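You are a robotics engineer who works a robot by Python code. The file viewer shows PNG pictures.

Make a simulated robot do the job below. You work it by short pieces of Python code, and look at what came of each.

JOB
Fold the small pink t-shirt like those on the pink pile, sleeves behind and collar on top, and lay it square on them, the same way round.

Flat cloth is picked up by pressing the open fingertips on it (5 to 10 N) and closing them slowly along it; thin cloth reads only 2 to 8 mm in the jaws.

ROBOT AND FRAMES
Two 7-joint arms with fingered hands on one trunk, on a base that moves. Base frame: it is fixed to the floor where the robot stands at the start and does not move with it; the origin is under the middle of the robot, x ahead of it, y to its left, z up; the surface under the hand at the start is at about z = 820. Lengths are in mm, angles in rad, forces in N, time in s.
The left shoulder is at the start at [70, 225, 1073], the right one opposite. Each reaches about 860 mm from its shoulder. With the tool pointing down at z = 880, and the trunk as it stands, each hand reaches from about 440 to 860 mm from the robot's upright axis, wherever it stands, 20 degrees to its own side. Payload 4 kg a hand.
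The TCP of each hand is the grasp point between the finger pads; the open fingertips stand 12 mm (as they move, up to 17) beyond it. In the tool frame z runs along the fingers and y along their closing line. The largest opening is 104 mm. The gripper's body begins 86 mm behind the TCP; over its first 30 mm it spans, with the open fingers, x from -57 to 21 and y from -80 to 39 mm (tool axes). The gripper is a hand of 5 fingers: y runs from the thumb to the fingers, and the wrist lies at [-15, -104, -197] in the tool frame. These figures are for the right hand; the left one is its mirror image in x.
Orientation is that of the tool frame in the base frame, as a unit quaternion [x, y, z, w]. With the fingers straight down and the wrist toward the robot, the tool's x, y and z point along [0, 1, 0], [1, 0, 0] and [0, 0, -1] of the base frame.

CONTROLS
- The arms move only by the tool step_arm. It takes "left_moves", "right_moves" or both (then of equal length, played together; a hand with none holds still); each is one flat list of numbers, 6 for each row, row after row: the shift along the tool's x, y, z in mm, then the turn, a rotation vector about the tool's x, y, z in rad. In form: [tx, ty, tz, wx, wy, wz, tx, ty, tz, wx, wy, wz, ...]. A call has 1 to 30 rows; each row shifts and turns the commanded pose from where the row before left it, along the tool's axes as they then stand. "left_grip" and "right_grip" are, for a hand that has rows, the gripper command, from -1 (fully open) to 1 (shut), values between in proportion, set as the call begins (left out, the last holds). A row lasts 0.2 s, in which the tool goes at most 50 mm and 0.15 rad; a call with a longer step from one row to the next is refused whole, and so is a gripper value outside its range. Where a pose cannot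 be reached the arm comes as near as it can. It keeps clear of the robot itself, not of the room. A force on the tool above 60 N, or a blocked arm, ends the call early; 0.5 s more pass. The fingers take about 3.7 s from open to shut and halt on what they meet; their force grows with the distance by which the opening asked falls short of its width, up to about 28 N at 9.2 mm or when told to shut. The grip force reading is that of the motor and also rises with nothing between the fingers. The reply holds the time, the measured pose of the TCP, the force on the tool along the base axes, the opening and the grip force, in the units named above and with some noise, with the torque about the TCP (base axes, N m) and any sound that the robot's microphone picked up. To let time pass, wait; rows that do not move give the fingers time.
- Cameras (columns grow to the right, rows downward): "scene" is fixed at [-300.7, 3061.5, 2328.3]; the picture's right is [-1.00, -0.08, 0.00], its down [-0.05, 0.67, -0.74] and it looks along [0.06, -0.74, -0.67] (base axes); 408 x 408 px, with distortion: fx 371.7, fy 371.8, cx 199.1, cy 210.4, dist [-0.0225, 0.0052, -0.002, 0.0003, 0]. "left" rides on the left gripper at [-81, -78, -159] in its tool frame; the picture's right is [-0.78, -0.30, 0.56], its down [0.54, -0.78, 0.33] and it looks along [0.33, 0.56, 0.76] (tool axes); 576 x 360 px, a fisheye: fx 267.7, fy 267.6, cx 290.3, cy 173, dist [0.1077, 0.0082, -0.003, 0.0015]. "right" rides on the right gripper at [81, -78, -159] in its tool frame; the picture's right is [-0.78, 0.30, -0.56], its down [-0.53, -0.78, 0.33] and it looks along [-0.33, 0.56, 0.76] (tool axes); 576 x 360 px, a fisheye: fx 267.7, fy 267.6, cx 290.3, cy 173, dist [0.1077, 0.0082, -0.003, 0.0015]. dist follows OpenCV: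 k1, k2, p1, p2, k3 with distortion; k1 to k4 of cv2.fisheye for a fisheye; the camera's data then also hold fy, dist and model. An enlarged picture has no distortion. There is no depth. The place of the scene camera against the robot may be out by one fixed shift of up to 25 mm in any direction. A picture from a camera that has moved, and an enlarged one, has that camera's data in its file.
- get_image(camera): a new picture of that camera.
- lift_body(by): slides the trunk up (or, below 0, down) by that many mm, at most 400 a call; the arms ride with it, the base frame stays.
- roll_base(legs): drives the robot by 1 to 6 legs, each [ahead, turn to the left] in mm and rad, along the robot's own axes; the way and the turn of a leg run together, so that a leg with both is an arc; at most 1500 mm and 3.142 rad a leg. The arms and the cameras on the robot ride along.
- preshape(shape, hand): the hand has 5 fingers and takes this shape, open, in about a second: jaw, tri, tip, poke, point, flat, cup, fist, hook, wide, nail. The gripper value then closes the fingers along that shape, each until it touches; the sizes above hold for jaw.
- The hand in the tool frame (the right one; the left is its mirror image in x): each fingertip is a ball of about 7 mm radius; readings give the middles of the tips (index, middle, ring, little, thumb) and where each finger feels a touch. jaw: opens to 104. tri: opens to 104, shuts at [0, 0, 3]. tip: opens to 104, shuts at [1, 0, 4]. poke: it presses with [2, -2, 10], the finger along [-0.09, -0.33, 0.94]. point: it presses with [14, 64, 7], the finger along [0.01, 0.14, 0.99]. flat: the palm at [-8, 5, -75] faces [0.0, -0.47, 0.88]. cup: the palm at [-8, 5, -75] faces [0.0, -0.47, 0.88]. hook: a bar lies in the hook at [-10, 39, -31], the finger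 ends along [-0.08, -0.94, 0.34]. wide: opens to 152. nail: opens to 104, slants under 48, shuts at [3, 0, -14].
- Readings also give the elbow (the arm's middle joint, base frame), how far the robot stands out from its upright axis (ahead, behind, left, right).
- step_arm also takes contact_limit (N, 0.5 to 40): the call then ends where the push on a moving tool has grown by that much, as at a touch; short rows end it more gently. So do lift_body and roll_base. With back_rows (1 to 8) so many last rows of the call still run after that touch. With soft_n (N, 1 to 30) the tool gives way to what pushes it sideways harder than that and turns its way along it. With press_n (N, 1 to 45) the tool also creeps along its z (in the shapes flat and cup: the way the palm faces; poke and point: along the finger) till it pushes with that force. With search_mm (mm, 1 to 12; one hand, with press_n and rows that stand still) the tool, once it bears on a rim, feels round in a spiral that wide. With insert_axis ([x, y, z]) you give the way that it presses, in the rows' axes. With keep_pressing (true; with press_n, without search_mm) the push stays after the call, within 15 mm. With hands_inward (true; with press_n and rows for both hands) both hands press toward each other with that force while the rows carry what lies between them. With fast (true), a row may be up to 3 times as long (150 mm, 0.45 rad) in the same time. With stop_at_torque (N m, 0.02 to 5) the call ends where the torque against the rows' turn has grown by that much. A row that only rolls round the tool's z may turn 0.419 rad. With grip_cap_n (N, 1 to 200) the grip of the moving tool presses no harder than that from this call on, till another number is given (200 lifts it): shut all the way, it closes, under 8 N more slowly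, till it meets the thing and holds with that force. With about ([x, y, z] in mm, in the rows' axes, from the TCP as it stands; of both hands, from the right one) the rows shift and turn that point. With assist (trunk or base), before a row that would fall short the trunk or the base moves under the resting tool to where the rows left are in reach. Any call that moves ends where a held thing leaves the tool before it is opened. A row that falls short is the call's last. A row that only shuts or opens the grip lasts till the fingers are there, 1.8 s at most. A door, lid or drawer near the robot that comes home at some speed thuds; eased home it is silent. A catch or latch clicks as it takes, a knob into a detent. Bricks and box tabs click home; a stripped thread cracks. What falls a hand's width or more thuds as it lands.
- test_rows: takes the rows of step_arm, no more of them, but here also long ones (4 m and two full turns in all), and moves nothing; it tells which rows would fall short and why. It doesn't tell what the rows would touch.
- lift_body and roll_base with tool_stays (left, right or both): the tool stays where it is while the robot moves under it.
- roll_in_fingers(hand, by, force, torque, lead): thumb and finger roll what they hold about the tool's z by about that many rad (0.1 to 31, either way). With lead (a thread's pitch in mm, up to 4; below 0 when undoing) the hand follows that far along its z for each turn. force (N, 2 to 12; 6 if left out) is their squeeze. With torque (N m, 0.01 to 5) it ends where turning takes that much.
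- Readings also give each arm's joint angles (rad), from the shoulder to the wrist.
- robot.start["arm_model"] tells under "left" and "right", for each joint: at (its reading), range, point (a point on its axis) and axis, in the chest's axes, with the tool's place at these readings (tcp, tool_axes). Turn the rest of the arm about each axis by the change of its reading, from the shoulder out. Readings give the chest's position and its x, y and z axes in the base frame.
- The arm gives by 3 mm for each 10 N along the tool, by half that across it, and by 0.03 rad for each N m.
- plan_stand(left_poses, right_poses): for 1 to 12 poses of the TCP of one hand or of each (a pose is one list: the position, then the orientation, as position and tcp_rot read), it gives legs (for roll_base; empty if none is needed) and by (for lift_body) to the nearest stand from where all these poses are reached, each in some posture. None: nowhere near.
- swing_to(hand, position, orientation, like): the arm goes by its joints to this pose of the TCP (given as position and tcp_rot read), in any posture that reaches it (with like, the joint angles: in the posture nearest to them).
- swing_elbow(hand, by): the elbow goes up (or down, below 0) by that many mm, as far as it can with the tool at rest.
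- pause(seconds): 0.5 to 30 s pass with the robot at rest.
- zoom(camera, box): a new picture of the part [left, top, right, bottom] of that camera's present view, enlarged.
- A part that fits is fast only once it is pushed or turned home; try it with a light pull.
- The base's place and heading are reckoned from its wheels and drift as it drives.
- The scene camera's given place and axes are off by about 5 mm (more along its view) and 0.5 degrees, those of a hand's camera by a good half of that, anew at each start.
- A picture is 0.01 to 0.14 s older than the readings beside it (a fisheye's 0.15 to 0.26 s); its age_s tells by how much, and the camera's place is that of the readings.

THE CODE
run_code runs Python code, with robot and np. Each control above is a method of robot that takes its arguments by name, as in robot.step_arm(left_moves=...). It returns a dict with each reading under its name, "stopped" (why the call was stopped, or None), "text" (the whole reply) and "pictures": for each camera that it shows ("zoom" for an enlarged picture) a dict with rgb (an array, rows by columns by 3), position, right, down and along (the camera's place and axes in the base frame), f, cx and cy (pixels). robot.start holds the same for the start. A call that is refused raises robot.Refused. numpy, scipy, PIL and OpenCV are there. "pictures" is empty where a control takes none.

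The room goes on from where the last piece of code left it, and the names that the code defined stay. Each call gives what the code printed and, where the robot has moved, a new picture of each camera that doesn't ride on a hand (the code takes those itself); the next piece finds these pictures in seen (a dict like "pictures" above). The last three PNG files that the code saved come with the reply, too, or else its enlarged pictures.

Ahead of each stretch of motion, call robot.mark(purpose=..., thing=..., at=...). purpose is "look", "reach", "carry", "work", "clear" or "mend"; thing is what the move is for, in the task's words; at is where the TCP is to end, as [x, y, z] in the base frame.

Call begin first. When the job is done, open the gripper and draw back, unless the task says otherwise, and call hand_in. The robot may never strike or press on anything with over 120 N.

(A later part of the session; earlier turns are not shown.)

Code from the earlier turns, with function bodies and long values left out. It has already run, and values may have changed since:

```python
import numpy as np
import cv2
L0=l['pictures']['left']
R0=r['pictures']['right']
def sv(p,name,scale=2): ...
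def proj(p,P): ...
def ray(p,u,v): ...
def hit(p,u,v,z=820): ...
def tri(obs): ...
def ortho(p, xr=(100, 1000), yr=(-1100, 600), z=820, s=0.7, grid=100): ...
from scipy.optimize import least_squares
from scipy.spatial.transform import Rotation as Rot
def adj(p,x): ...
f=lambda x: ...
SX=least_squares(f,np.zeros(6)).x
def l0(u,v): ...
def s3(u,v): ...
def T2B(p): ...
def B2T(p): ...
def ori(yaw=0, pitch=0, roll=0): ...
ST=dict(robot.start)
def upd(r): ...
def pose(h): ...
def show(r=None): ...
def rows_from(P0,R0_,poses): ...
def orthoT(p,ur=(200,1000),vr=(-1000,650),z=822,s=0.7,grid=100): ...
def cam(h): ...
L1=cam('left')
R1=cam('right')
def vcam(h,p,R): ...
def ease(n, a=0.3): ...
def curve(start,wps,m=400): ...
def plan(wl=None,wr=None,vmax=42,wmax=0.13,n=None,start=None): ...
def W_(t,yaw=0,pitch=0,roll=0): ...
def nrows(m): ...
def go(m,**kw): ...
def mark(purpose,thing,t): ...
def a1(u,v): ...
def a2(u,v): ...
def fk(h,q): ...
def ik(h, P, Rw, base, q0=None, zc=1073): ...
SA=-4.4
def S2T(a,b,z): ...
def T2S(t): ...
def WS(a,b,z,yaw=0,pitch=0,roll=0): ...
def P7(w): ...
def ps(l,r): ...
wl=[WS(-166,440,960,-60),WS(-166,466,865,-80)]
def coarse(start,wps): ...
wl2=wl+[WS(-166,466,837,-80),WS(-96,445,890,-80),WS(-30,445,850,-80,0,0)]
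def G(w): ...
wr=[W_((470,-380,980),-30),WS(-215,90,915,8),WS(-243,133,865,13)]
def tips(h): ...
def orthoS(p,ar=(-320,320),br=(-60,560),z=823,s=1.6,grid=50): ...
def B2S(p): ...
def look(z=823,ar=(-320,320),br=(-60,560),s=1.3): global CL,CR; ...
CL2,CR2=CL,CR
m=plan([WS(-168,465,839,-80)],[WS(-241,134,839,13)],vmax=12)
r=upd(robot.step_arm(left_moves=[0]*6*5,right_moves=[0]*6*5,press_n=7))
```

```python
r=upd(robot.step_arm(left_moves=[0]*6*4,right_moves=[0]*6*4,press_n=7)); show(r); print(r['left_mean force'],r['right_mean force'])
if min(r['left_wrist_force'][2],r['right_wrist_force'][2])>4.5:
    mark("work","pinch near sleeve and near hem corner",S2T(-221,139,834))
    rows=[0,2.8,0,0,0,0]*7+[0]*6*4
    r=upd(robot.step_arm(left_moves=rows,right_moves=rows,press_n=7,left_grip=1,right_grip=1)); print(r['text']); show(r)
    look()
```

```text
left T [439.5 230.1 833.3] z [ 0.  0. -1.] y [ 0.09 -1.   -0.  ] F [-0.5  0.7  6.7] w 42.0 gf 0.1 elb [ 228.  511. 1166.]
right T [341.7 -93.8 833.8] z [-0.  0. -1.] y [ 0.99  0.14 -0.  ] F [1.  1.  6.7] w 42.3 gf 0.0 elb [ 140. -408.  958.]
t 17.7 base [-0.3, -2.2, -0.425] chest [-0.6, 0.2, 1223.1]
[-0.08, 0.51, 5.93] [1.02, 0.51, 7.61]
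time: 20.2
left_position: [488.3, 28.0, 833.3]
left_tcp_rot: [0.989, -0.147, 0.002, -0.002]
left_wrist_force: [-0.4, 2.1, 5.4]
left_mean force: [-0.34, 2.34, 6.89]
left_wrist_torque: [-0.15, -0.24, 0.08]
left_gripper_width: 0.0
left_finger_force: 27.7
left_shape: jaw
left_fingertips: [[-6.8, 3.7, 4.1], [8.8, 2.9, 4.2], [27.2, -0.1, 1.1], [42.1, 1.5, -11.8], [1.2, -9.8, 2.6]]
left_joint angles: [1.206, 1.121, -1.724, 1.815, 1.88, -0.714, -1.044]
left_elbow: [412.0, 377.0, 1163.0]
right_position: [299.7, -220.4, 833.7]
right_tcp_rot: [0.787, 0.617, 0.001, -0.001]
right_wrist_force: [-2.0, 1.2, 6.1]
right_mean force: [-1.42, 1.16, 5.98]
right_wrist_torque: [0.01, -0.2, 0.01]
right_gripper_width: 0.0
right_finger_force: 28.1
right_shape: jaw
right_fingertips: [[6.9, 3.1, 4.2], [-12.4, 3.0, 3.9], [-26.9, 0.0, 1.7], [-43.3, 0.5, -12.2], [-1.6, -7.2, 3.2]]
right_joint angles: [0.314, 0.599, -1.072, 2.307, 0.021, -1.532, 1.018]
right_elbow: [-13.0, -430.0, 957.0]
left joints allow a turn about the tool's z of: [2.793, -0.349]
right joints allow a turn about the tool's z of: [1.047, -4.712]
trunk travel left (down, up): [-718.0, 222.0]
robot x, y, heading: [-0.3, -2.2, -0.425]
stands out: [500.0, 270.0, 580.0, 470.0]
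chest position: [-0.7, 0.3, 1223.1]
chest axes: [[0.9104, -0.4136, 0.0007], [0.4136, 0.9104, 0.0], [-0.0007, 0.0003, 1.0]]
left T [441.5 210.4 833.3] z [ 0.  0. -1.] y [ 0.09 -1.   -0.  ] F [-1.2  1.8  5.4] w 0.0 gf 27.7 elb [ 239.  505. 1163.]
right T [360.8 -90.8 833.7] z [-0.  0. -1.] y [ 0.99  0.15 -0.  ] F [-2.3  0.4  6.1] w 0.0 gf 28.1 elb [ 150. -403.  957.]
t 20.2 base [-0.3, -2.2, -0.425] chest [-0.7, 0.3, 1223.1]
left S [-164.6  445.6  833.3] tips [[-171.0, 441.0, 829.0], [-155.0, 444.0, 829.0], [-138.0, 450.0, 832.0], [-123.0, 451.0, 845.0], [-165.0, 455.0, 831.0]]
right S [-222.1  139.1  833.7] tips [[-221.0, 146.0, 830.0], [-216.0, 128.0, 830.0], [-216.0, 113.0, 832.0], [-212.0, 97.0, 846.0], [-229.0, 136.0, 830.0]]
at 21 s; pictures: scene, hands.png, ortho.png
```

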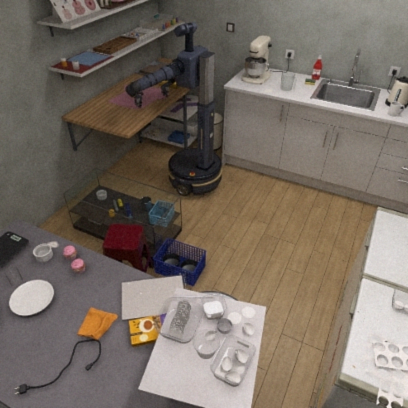

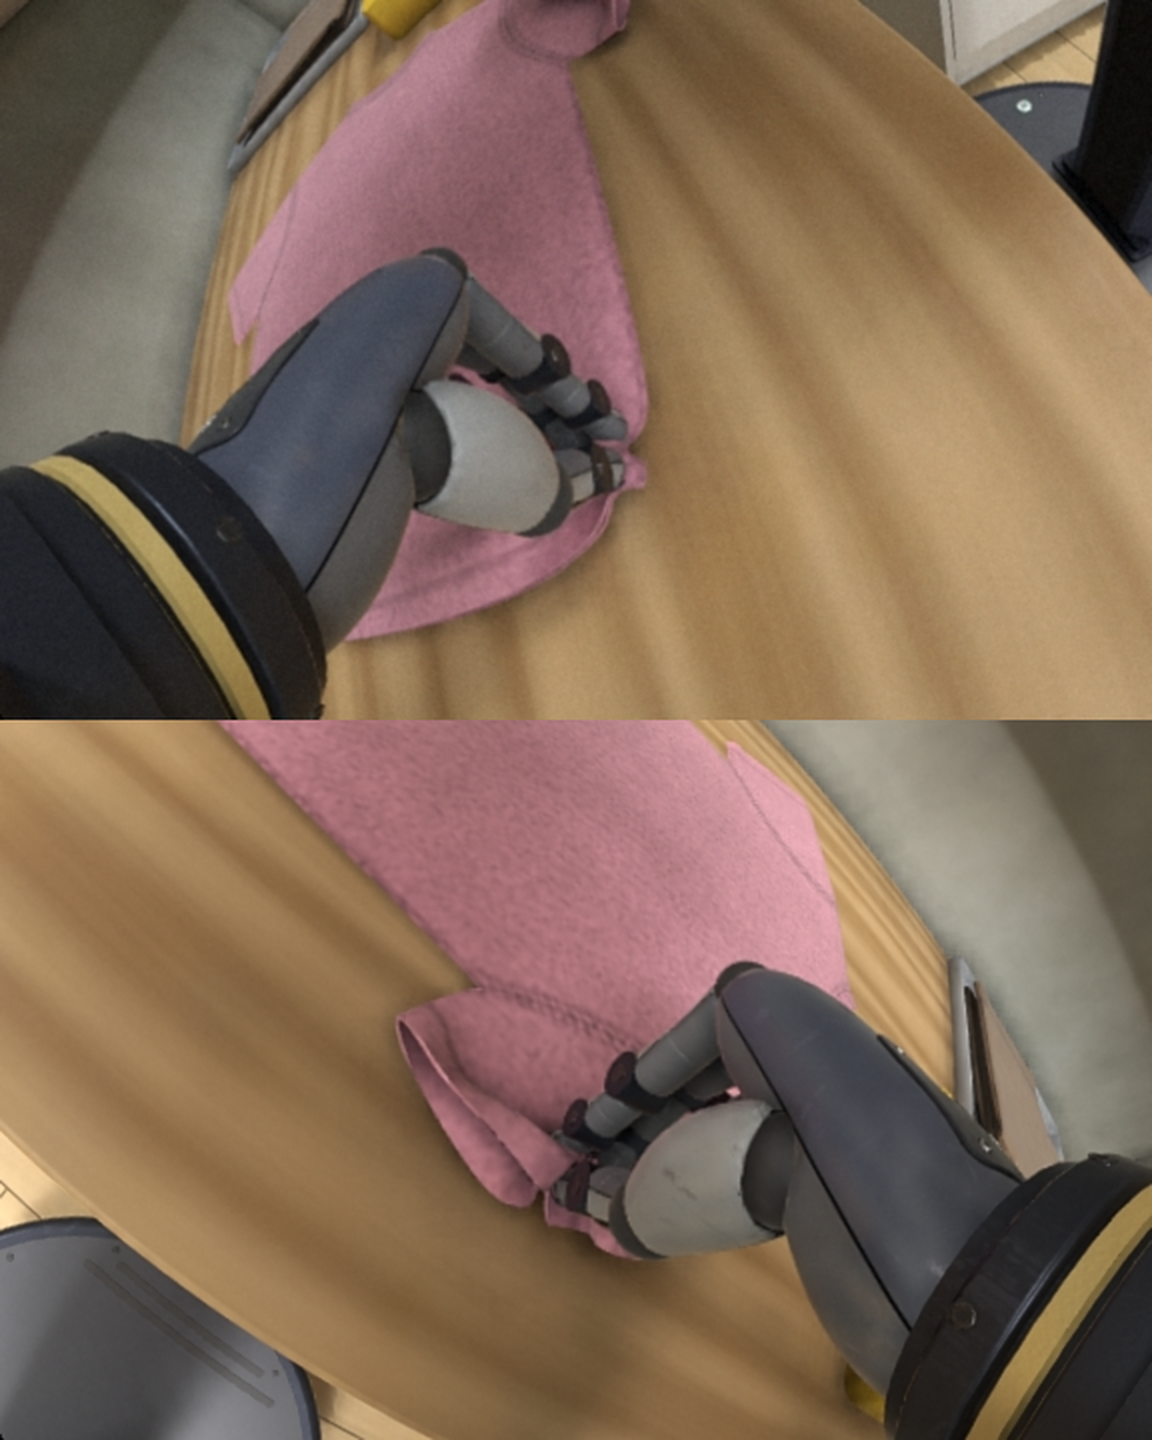

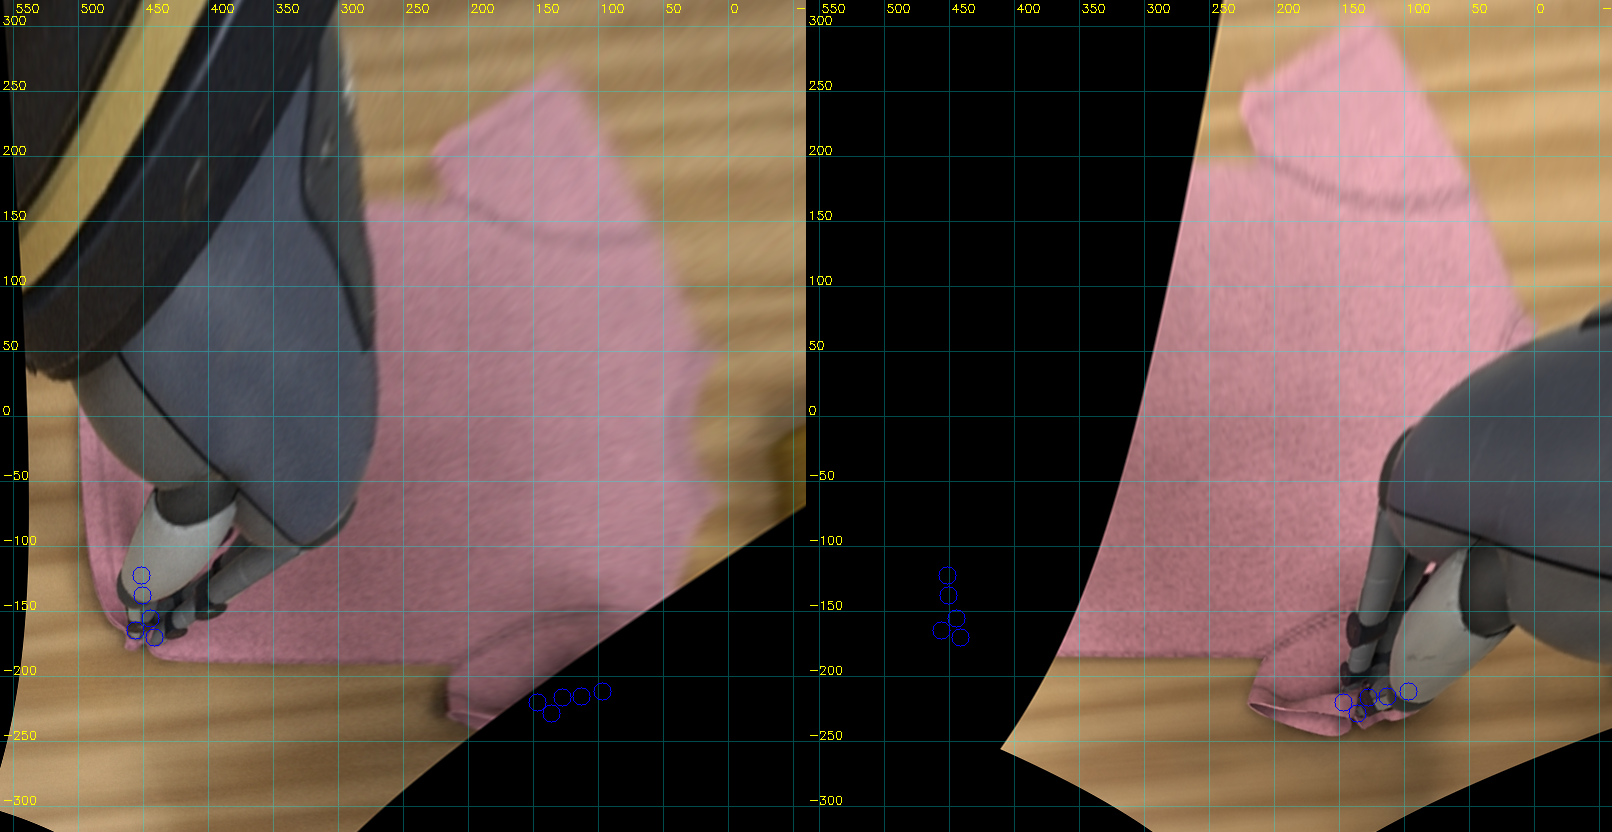

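```python
def pinchzoom():
    a=robot.zoom(camera="left", box=[230,160,380,310])['pictures']['zoom']; b=robot.zoom(camera="right", box=[190,140,350,300])['pictures']['zoom']
    sv(np.hstack([a['rgb'],b['rgb']]),'pz.png',1); return a,b
def scz(box=[100,65,180,125],sc=2):
    global ZS
    ZS=adj(robot.zoom(camera="scene", box=box)['pictures']['zoom'],SX); sv(ZS,'sz.png',sc)
pinchzoom(); scz()
```

```text
at 22 s; pictures: pz.png, sz.png
```

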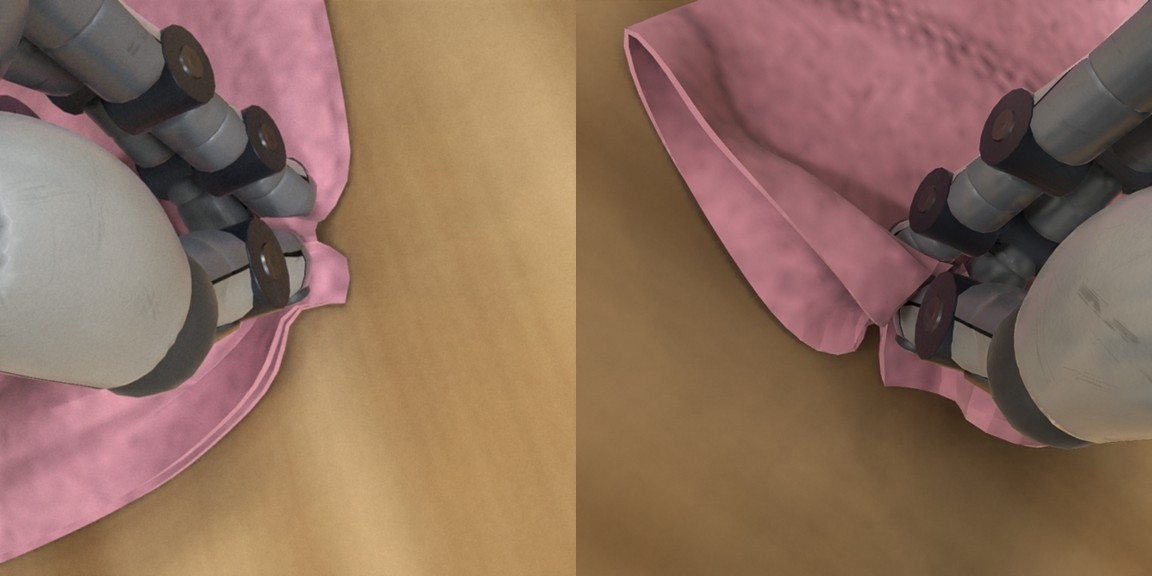

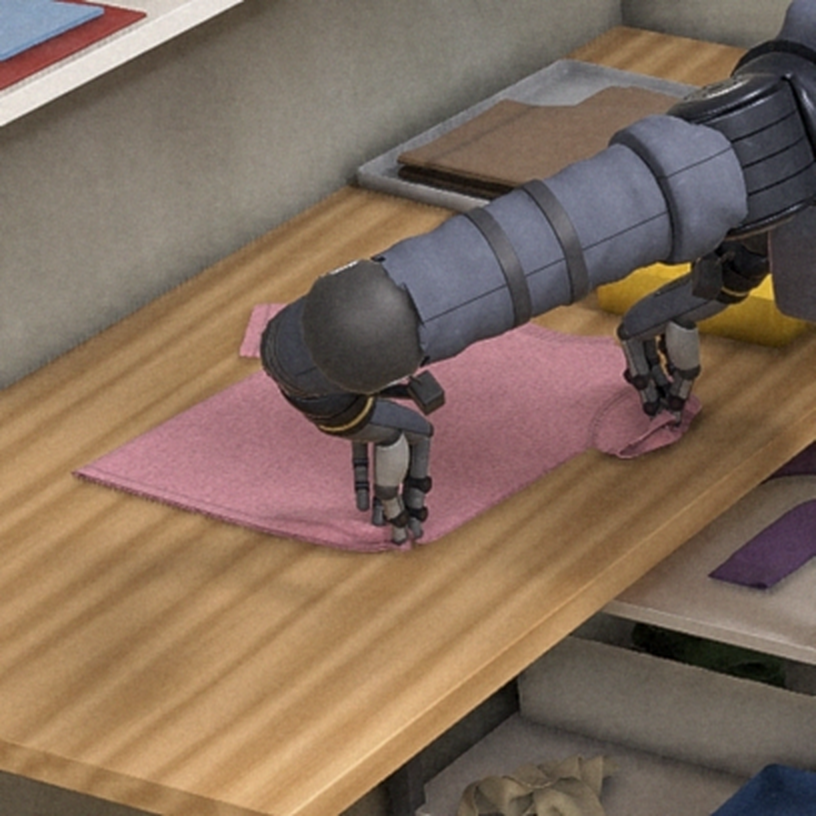

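```python
mark("work","fold the near side and sleeve over",S2T(20,139,852))
m=plan([WS(-148,446,860,-80),WS(-105,447,884,-80,0,-5)],[WS(-190,139,882,12,-3),WS(-110,139,932,10,-10)],vmax=22)
print(nrows(m)); r=go(m); look(); scz()
```

```text
10
left T [501.3 207.3 880.9] z [-0.09 -0.01 -1.  ] y [ 0.1  -0.99  0.  ] F [-2.6 -0.1  0.4] w 0.0 gf 27.8 elb [ 277.  481. 1166.]
right T [472.3 -99.8 927.9] z [-0.17 -0.02 -0.99] y [ 0.98  0.1  -0.17] F [ 0.6  0.7 -0.3] w 0.0 gf 27.8 elb [ 263. -356.  995.]
t 24.3 base [-0.3, -2.2, -0.425] chest [0.2, -0.1, 1222.6]
left S [-104.8  447.1  880.9] tips [[-111.0, 442.0, 877.0], [-95.0, 445.0, 875.0], [-78.0, 452.0, 877.0], [-62.0, 453.0, 889.0], [-106.0, 457.0, 878.0]]
right S [-110.1  138.6  927.9] tips [[-109.0, 146.0, 923.0], [-106.0, 127.0, 924.0], [-106.0, 112.0, 926.0], [-100.0, 96.0, 940.0], [-115.0, 135.0, 926.0]]
at 25 s; pictures: scene, hands.png, ortho.png, sz.png
```

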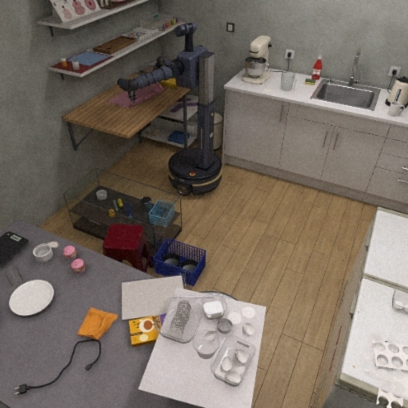

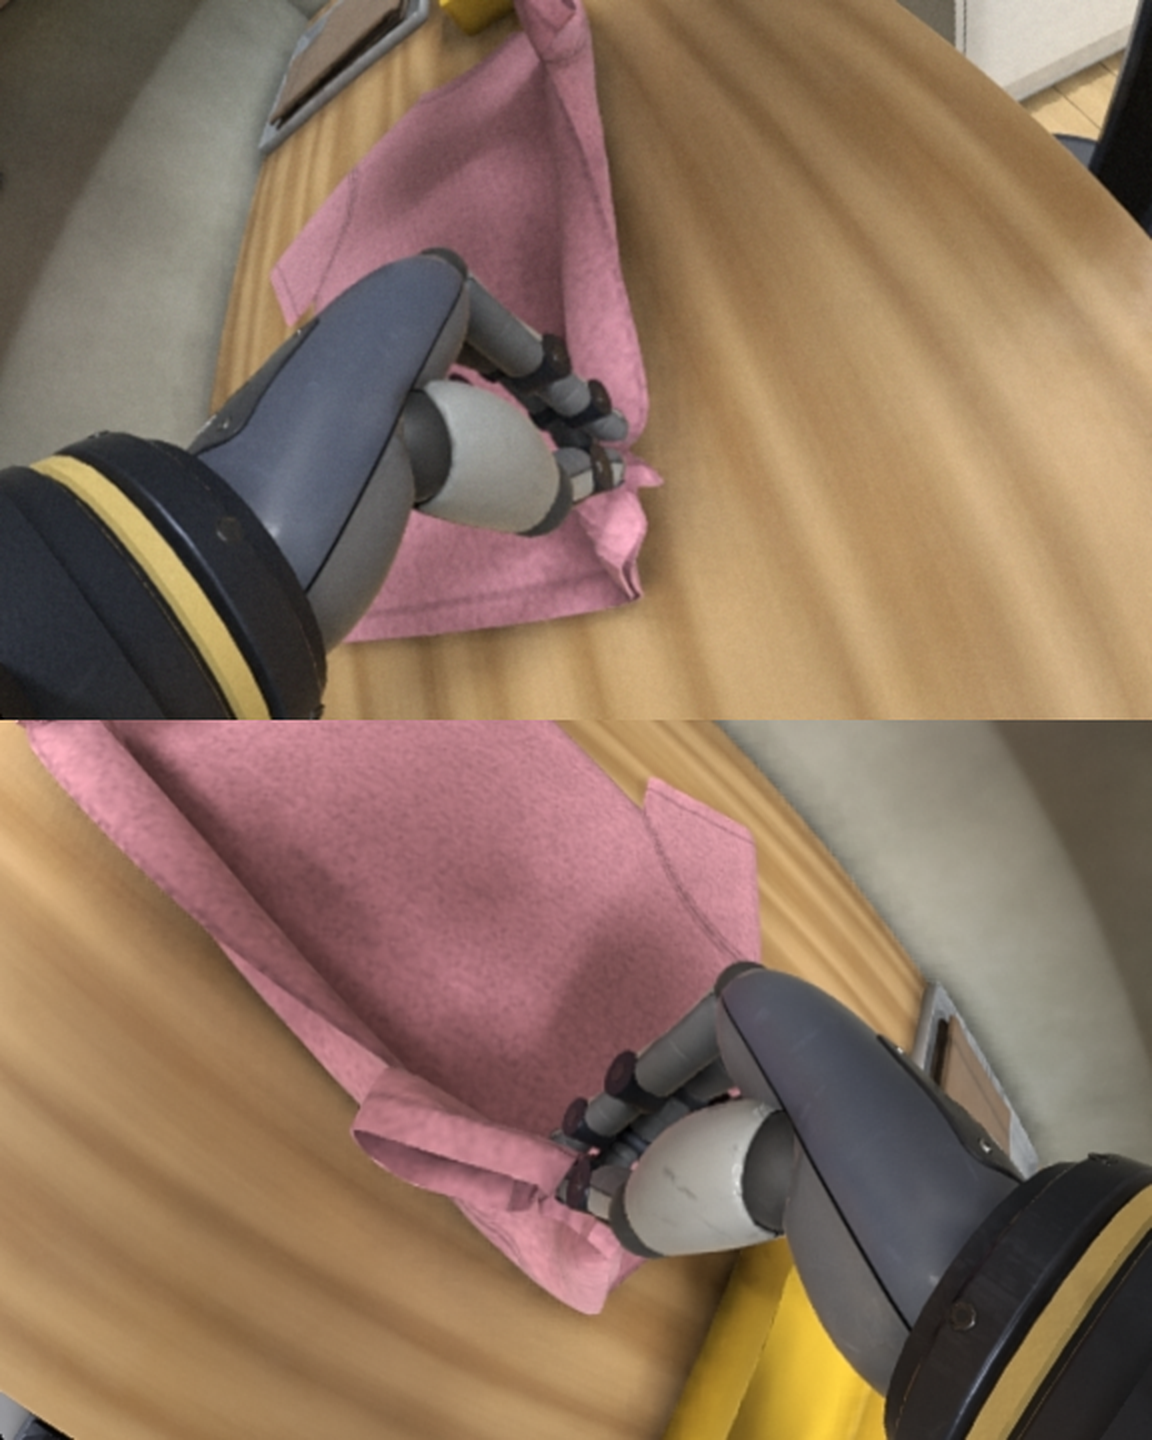

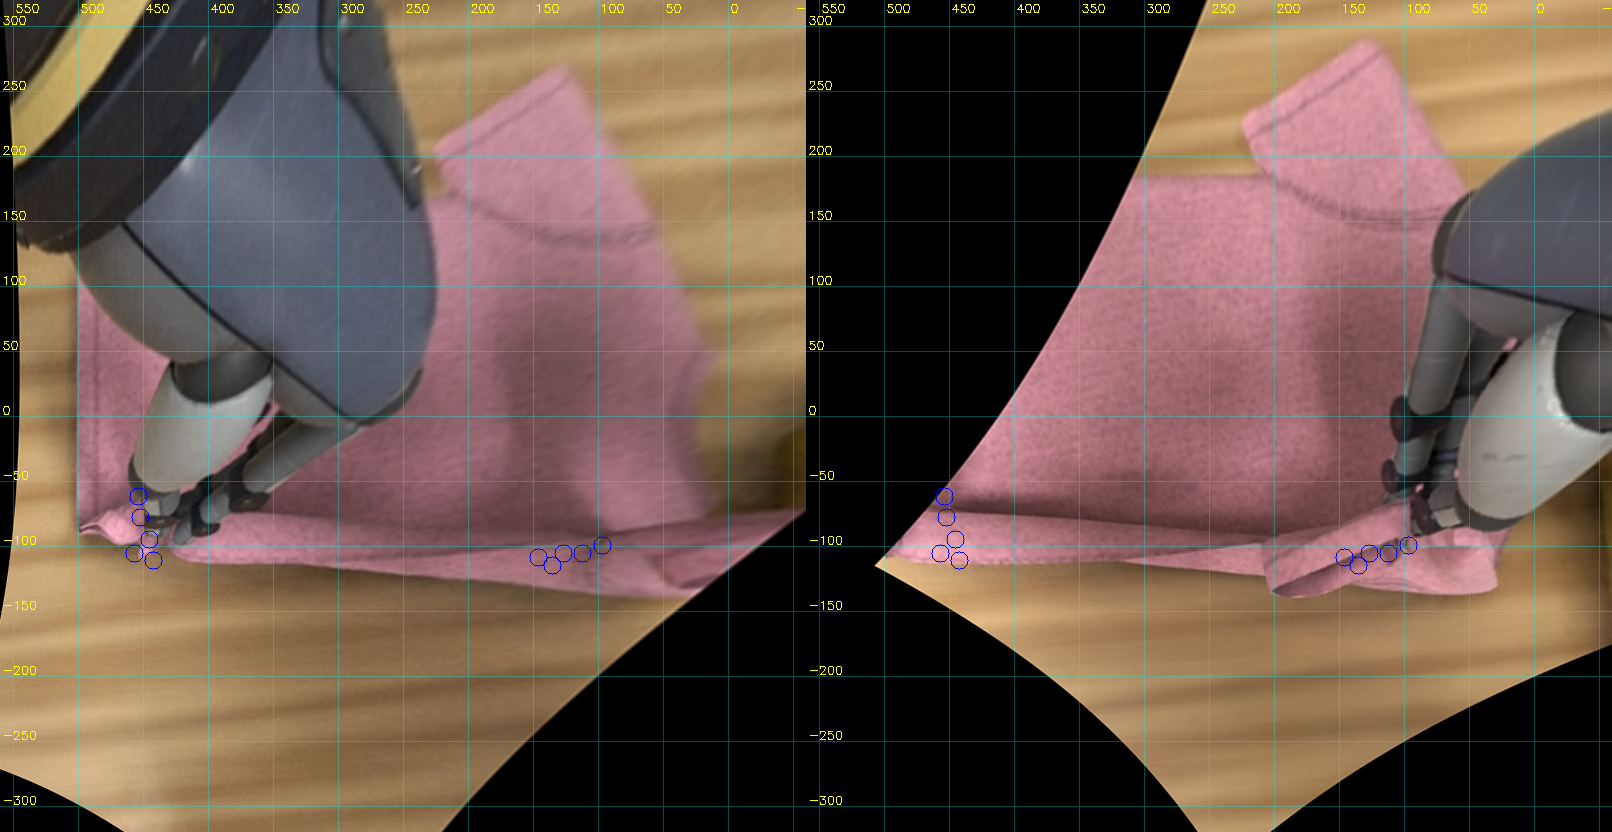

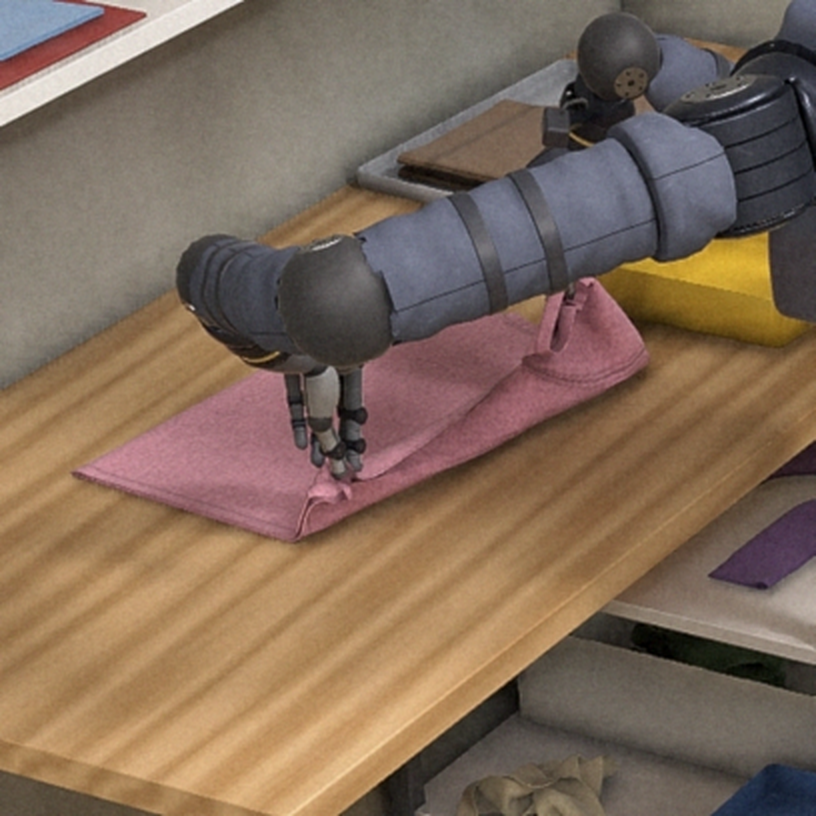

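```python
def fromT(c,u,v): return proj(c,T2B([u,v,823]))*2+.5
obs=[('left',L0,dict(hf=(726,229),hn=(728,580),sfa=(989,137),sfb=(1067,72),pf=(1014,165),sna=(1082,636),pn=(1100,584))),
('right',R0,dict(hf=(288,4),sfa=(458,207),sfb=(560,270),pf=(438,233),cf=(465,510),cn=(343,611),shf=(518,395),shn=(178,654))),
('left',CL2,dict(hn=(708,529),pn=(589,83),sna=(641,66),sfb=(260,292),sfa=(275,336))),
('right',CR2,dict(sna=(403,278),pn=(471,254),snb=(490,553),sfa=(711,36),sfb=(787,97))),
('right',R1,dict(cf=(290,196),cn=(196,297),shf=(320,104),shn=(50,369))),
('left',L1,{k:fromT(L1,*v) for k,v in dict(sfa=(807,-41),sfb=(863,-143),pf=(767,-54),cf=(629,-250),cn=(513,-243),shf=(729,-213),shn=(422,-192),pn=(406,-29),sna=(371,-10)).items()})]
names=sorted({k for _,_,d in obs for k in d})
def fix(c,x):
    q=dict(c); A=np.array([c['right'],c['down'],c['along']]).T; A2=A@Rot.from_rotvec(x[3:6]).as_matrix()
    q['position']=np.asarray(c['position'])+A@x[:3]; q['right'],q['down'],q['along']=A2.T; return q
X0=[]
for n in names:
    X0.append(np.mean([hit(c,d[n][0]/2-.25,d[n][1]/2-.25,823)[:2] for _,c,d in obs if n in d],0))
def f(x):
    r=[]
    for h,c,d in obs:
        q=fix(c,x[:6] if h=='left' else x[6:12])
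        for n,uv in d.items():
            i=names.index(n); r+=list((proj(q,[x[12+2*i],x[13+2*i],822.5])-(np.array(uv)/2-.25))/0.7)
    return np.r_[r,x[:3]/3,x[3:6]/.006,x[6:9]/3,x[9:12]/.006]
x0=np.r_[np.zeros(12),np.ravel(X0)]; print(np.sqrt(np.mean(f(x0)**2)))
sol=least_squares(f,x0); print(np.sqrt(np.mean(sol.fun**2)),sol.x[:12].round(4))
CX={'left':sol.x[:6],'right':sol.x[6:12]}
for i,n in enumerate(names): print(n,B2S([sol.x[12+2*i],sol.x[13+2*i],823]).round(1))
def cam(h): return fix(robot.get_image(camera=h)['pictures'][h],CX[h])
m=plan([WS(-72,449,873,-80,0,-9),WS(-48,451,850,-80,0,-10)],[WS(-45,139,912,8,-18),WS(8,139,858,6,-25)],vmax=22)
print(nrows(m),robot.test_rows(**m)['text'].split('\n')[0])
```

```text
2.0176630604070795
0.9545704063122726 [-2.668   2.8497 -0.4742  0.0024 -0.0036 -0.0002 -1.069   1.1885  5.2275  0.0039 -0.0114  0.0073]
cf [ 58.   4. 823.]
cn [-56.8   2.9 823. ]
hf [180.9 505.3 823. ]
hn [-182.4  501.7  823. ]
pf [181.7 209.8 823. ]
pn [-183.   210.9  823. ]
sfa [218.2 225.2 823. ]
sfb [281.1 126.5 823. ]
shf [156.2  49.4 823. ]
shn [-153.8   46.5  823. ]
sna [-218.7  224.4  823. ]
snb [-280.8  124.9  823. ]
9 every row is in reach
at 25 s; pictures: scene
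```

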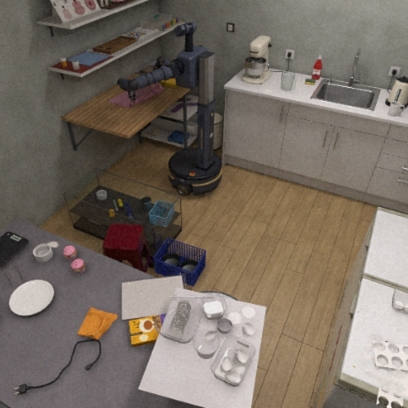

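```python
r=go(m); look(z=826); scz()
```

```text
left T [557.7 207.2 850.1] z [-0.18 -0.01 -0.98] y [ 0.1  -1.   -0.01] F [-2.2 -0.9  3.1] w 0.0 gf 27.5 elb [ 325.  427. 1142.]
right T [ 589.5 -108.6  858.5] z [-0.42 -0.01 -0.91] y [ 0.91  0.03 -0.42] F [0.3 0.8 0.5] w 0.0 gf 28.6 elb [ 321. -290. 1029.]
t 27.2 base [-0.3, -2.2, -0.425] chest [0.3, -0.1, 1223.2]
left S [-48.6 451.3 850.1] tips [[-55.0, 446.0, 847.0], [-40.0, 449.0, 844.0], [-22.0, 456.0, 844.0], [-5.0, 457.0, 854.0], [-50.0, 461.0, 847.0]]
right S [  7.4 138.9 858.5] tips [[8.0, 146.0, 853.0], [10.0, 127.0, 854.0], [9.0, 112.0, 857.0], [18.0, 96.0, 869.0], [2.0, 136.0, 858.0]]
at 27 s; pictures: scene, hands.png, ortho.png, sz.png
```

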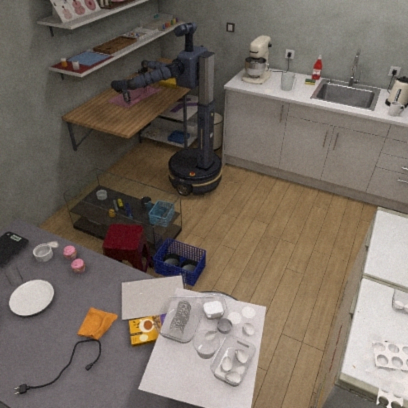

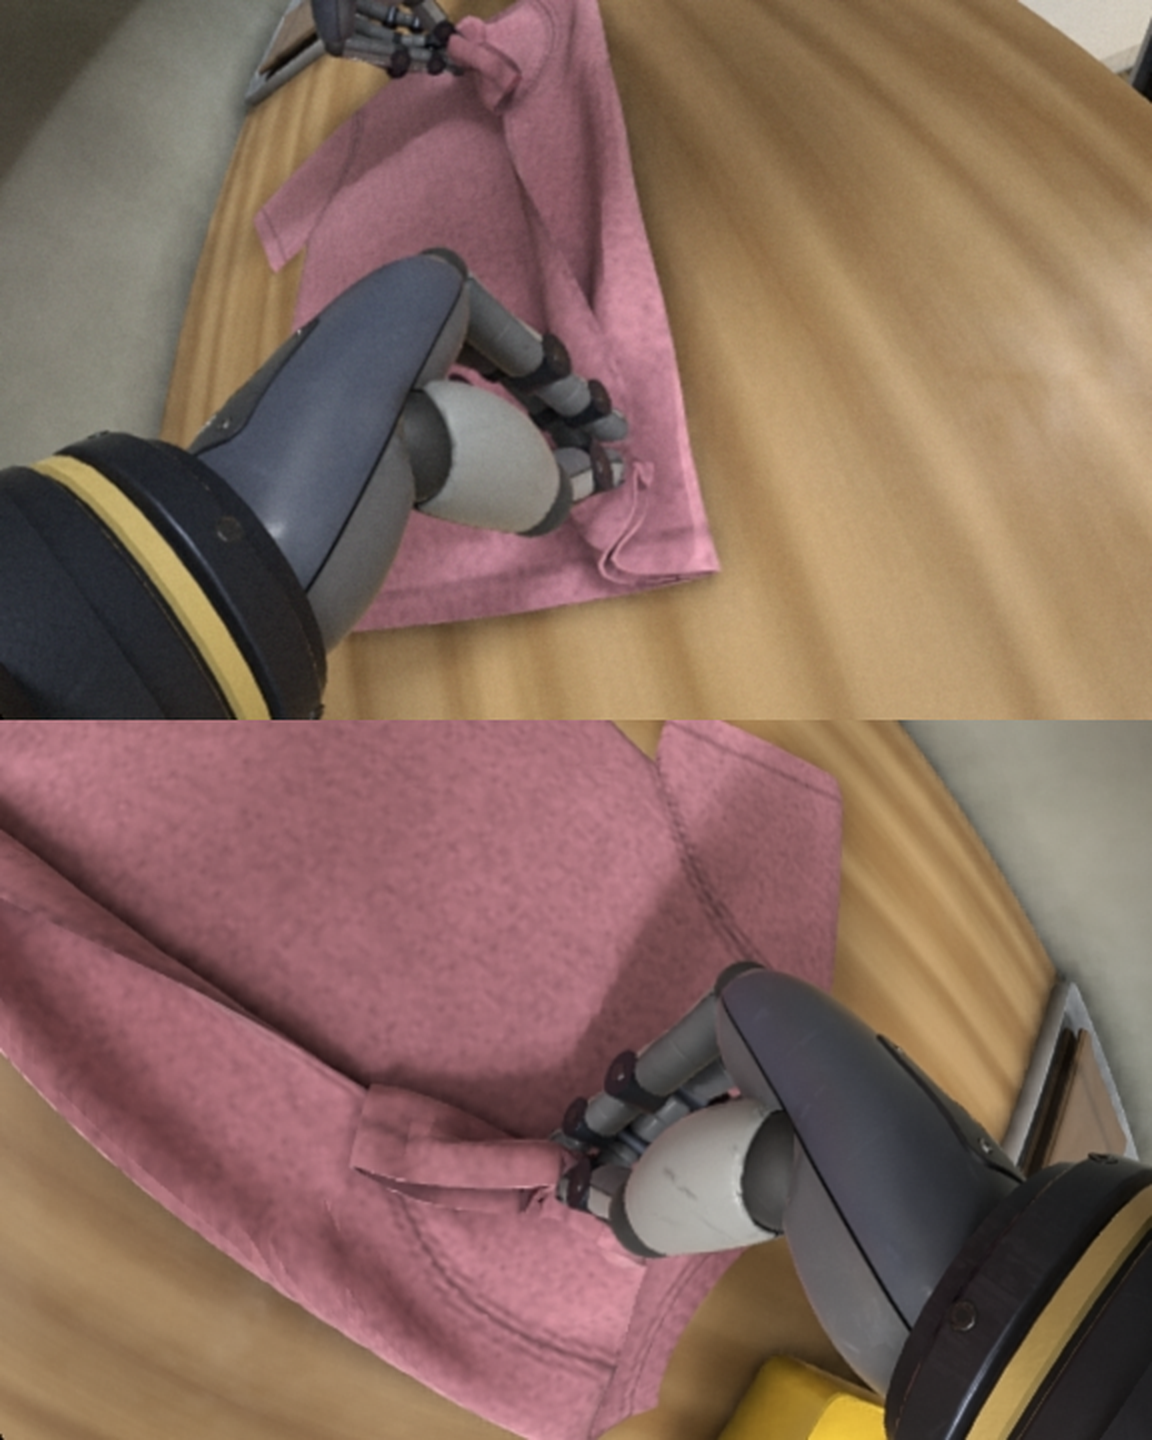

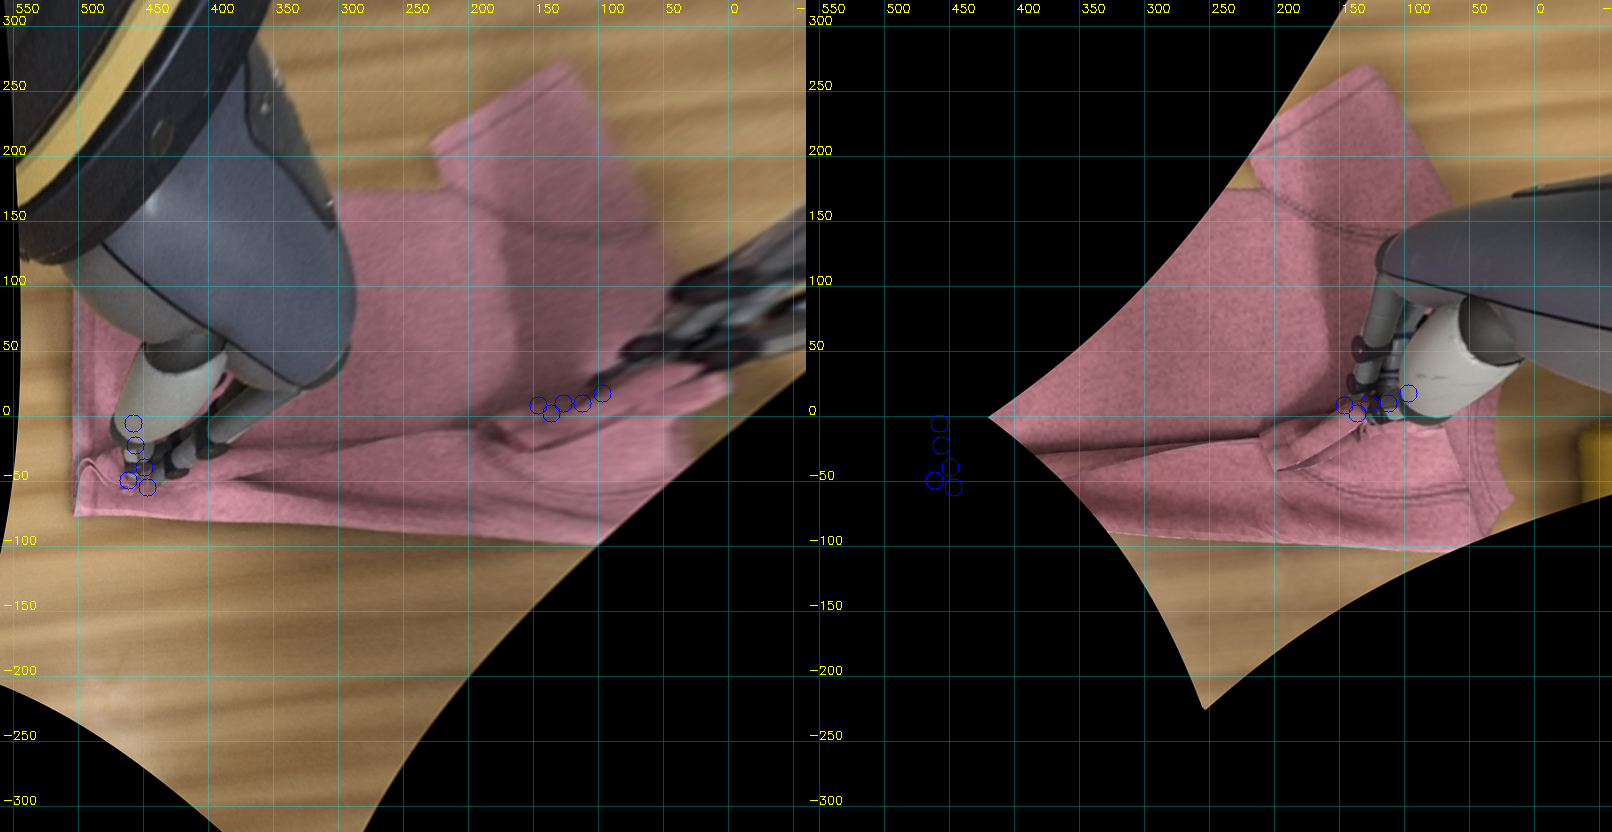

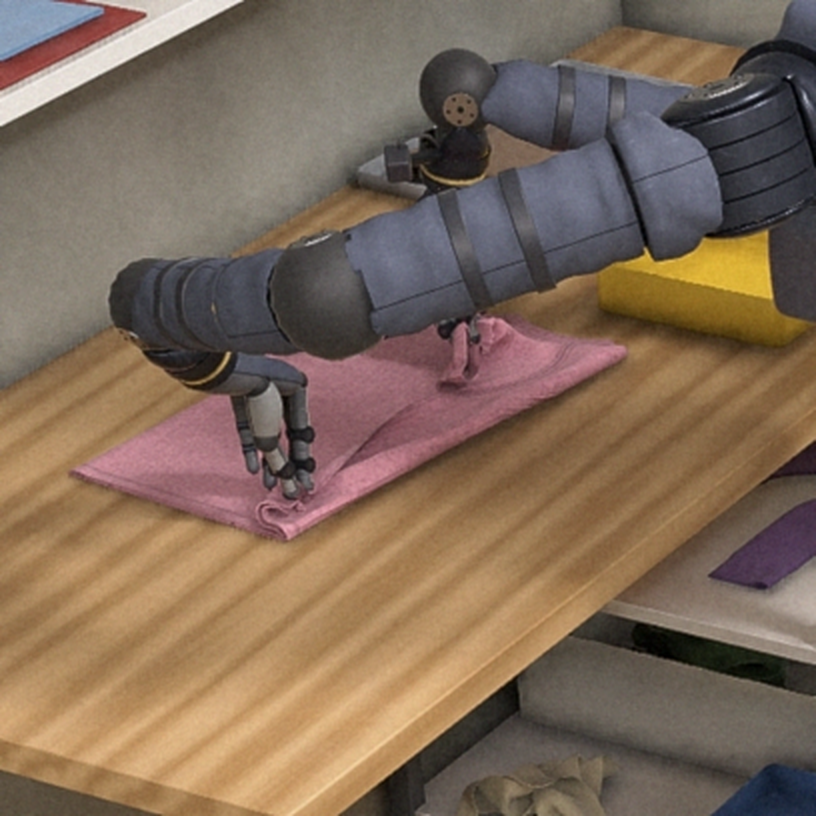

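```python
m=plan([WS(-64,455,860,-80,0,-22),WS(-80,458,860,-80,0,-33)],[WS(22,139,856,6,-28)],vmax=12)
t=robot.test_rows(**m)['text'].split('\n')[0]; print(nrows(m),t)
if t.startswith('every'):
    r=go(m); look(z=826); scz()
```

```text
5 every row is in reach
left T [527.4 216.1 859.7] z [-0.54 -0.06 -0.84] y [ 0.1  -0.99  0.  ] F [-0.2 -0.5  1.4] w 0.0 gf 28.0 elb [ 351.  384. 1129.]
right T [ 604.3 -109.3  855.5] z [-0.47 -0.02 -0.88] y [ 0.88  0.02 -0.47] F [0.2 1.2 0.2] w 0.0 gf 27.7 elb [ 335. -274. 1043.]
t 28.9 base [-0.3, -2.2, -0.425] chest [0.4, 0.1, 1222.8]
left S [-79.5 457.8 859.7] tips [[-87.0, 453.0, 860.0], [-74.0, 455.0, 850.0], [-58.0, 462.0, 844.0], [-38.0, 464.0, 847.0], [-82.0, 467.0, 857.0]]
right S [ 22.2 139.3 855.5] tips [[23.0, 147.0, 850.0], [24.0, 127.0, 851.0], [24.0, 112.0, 854.0], [33.0, 97.0, 866.0], [16.0, 136.0, 855.0]]
at 31 s; pictures: scene, hands.png, ortho.png, sz.png
```

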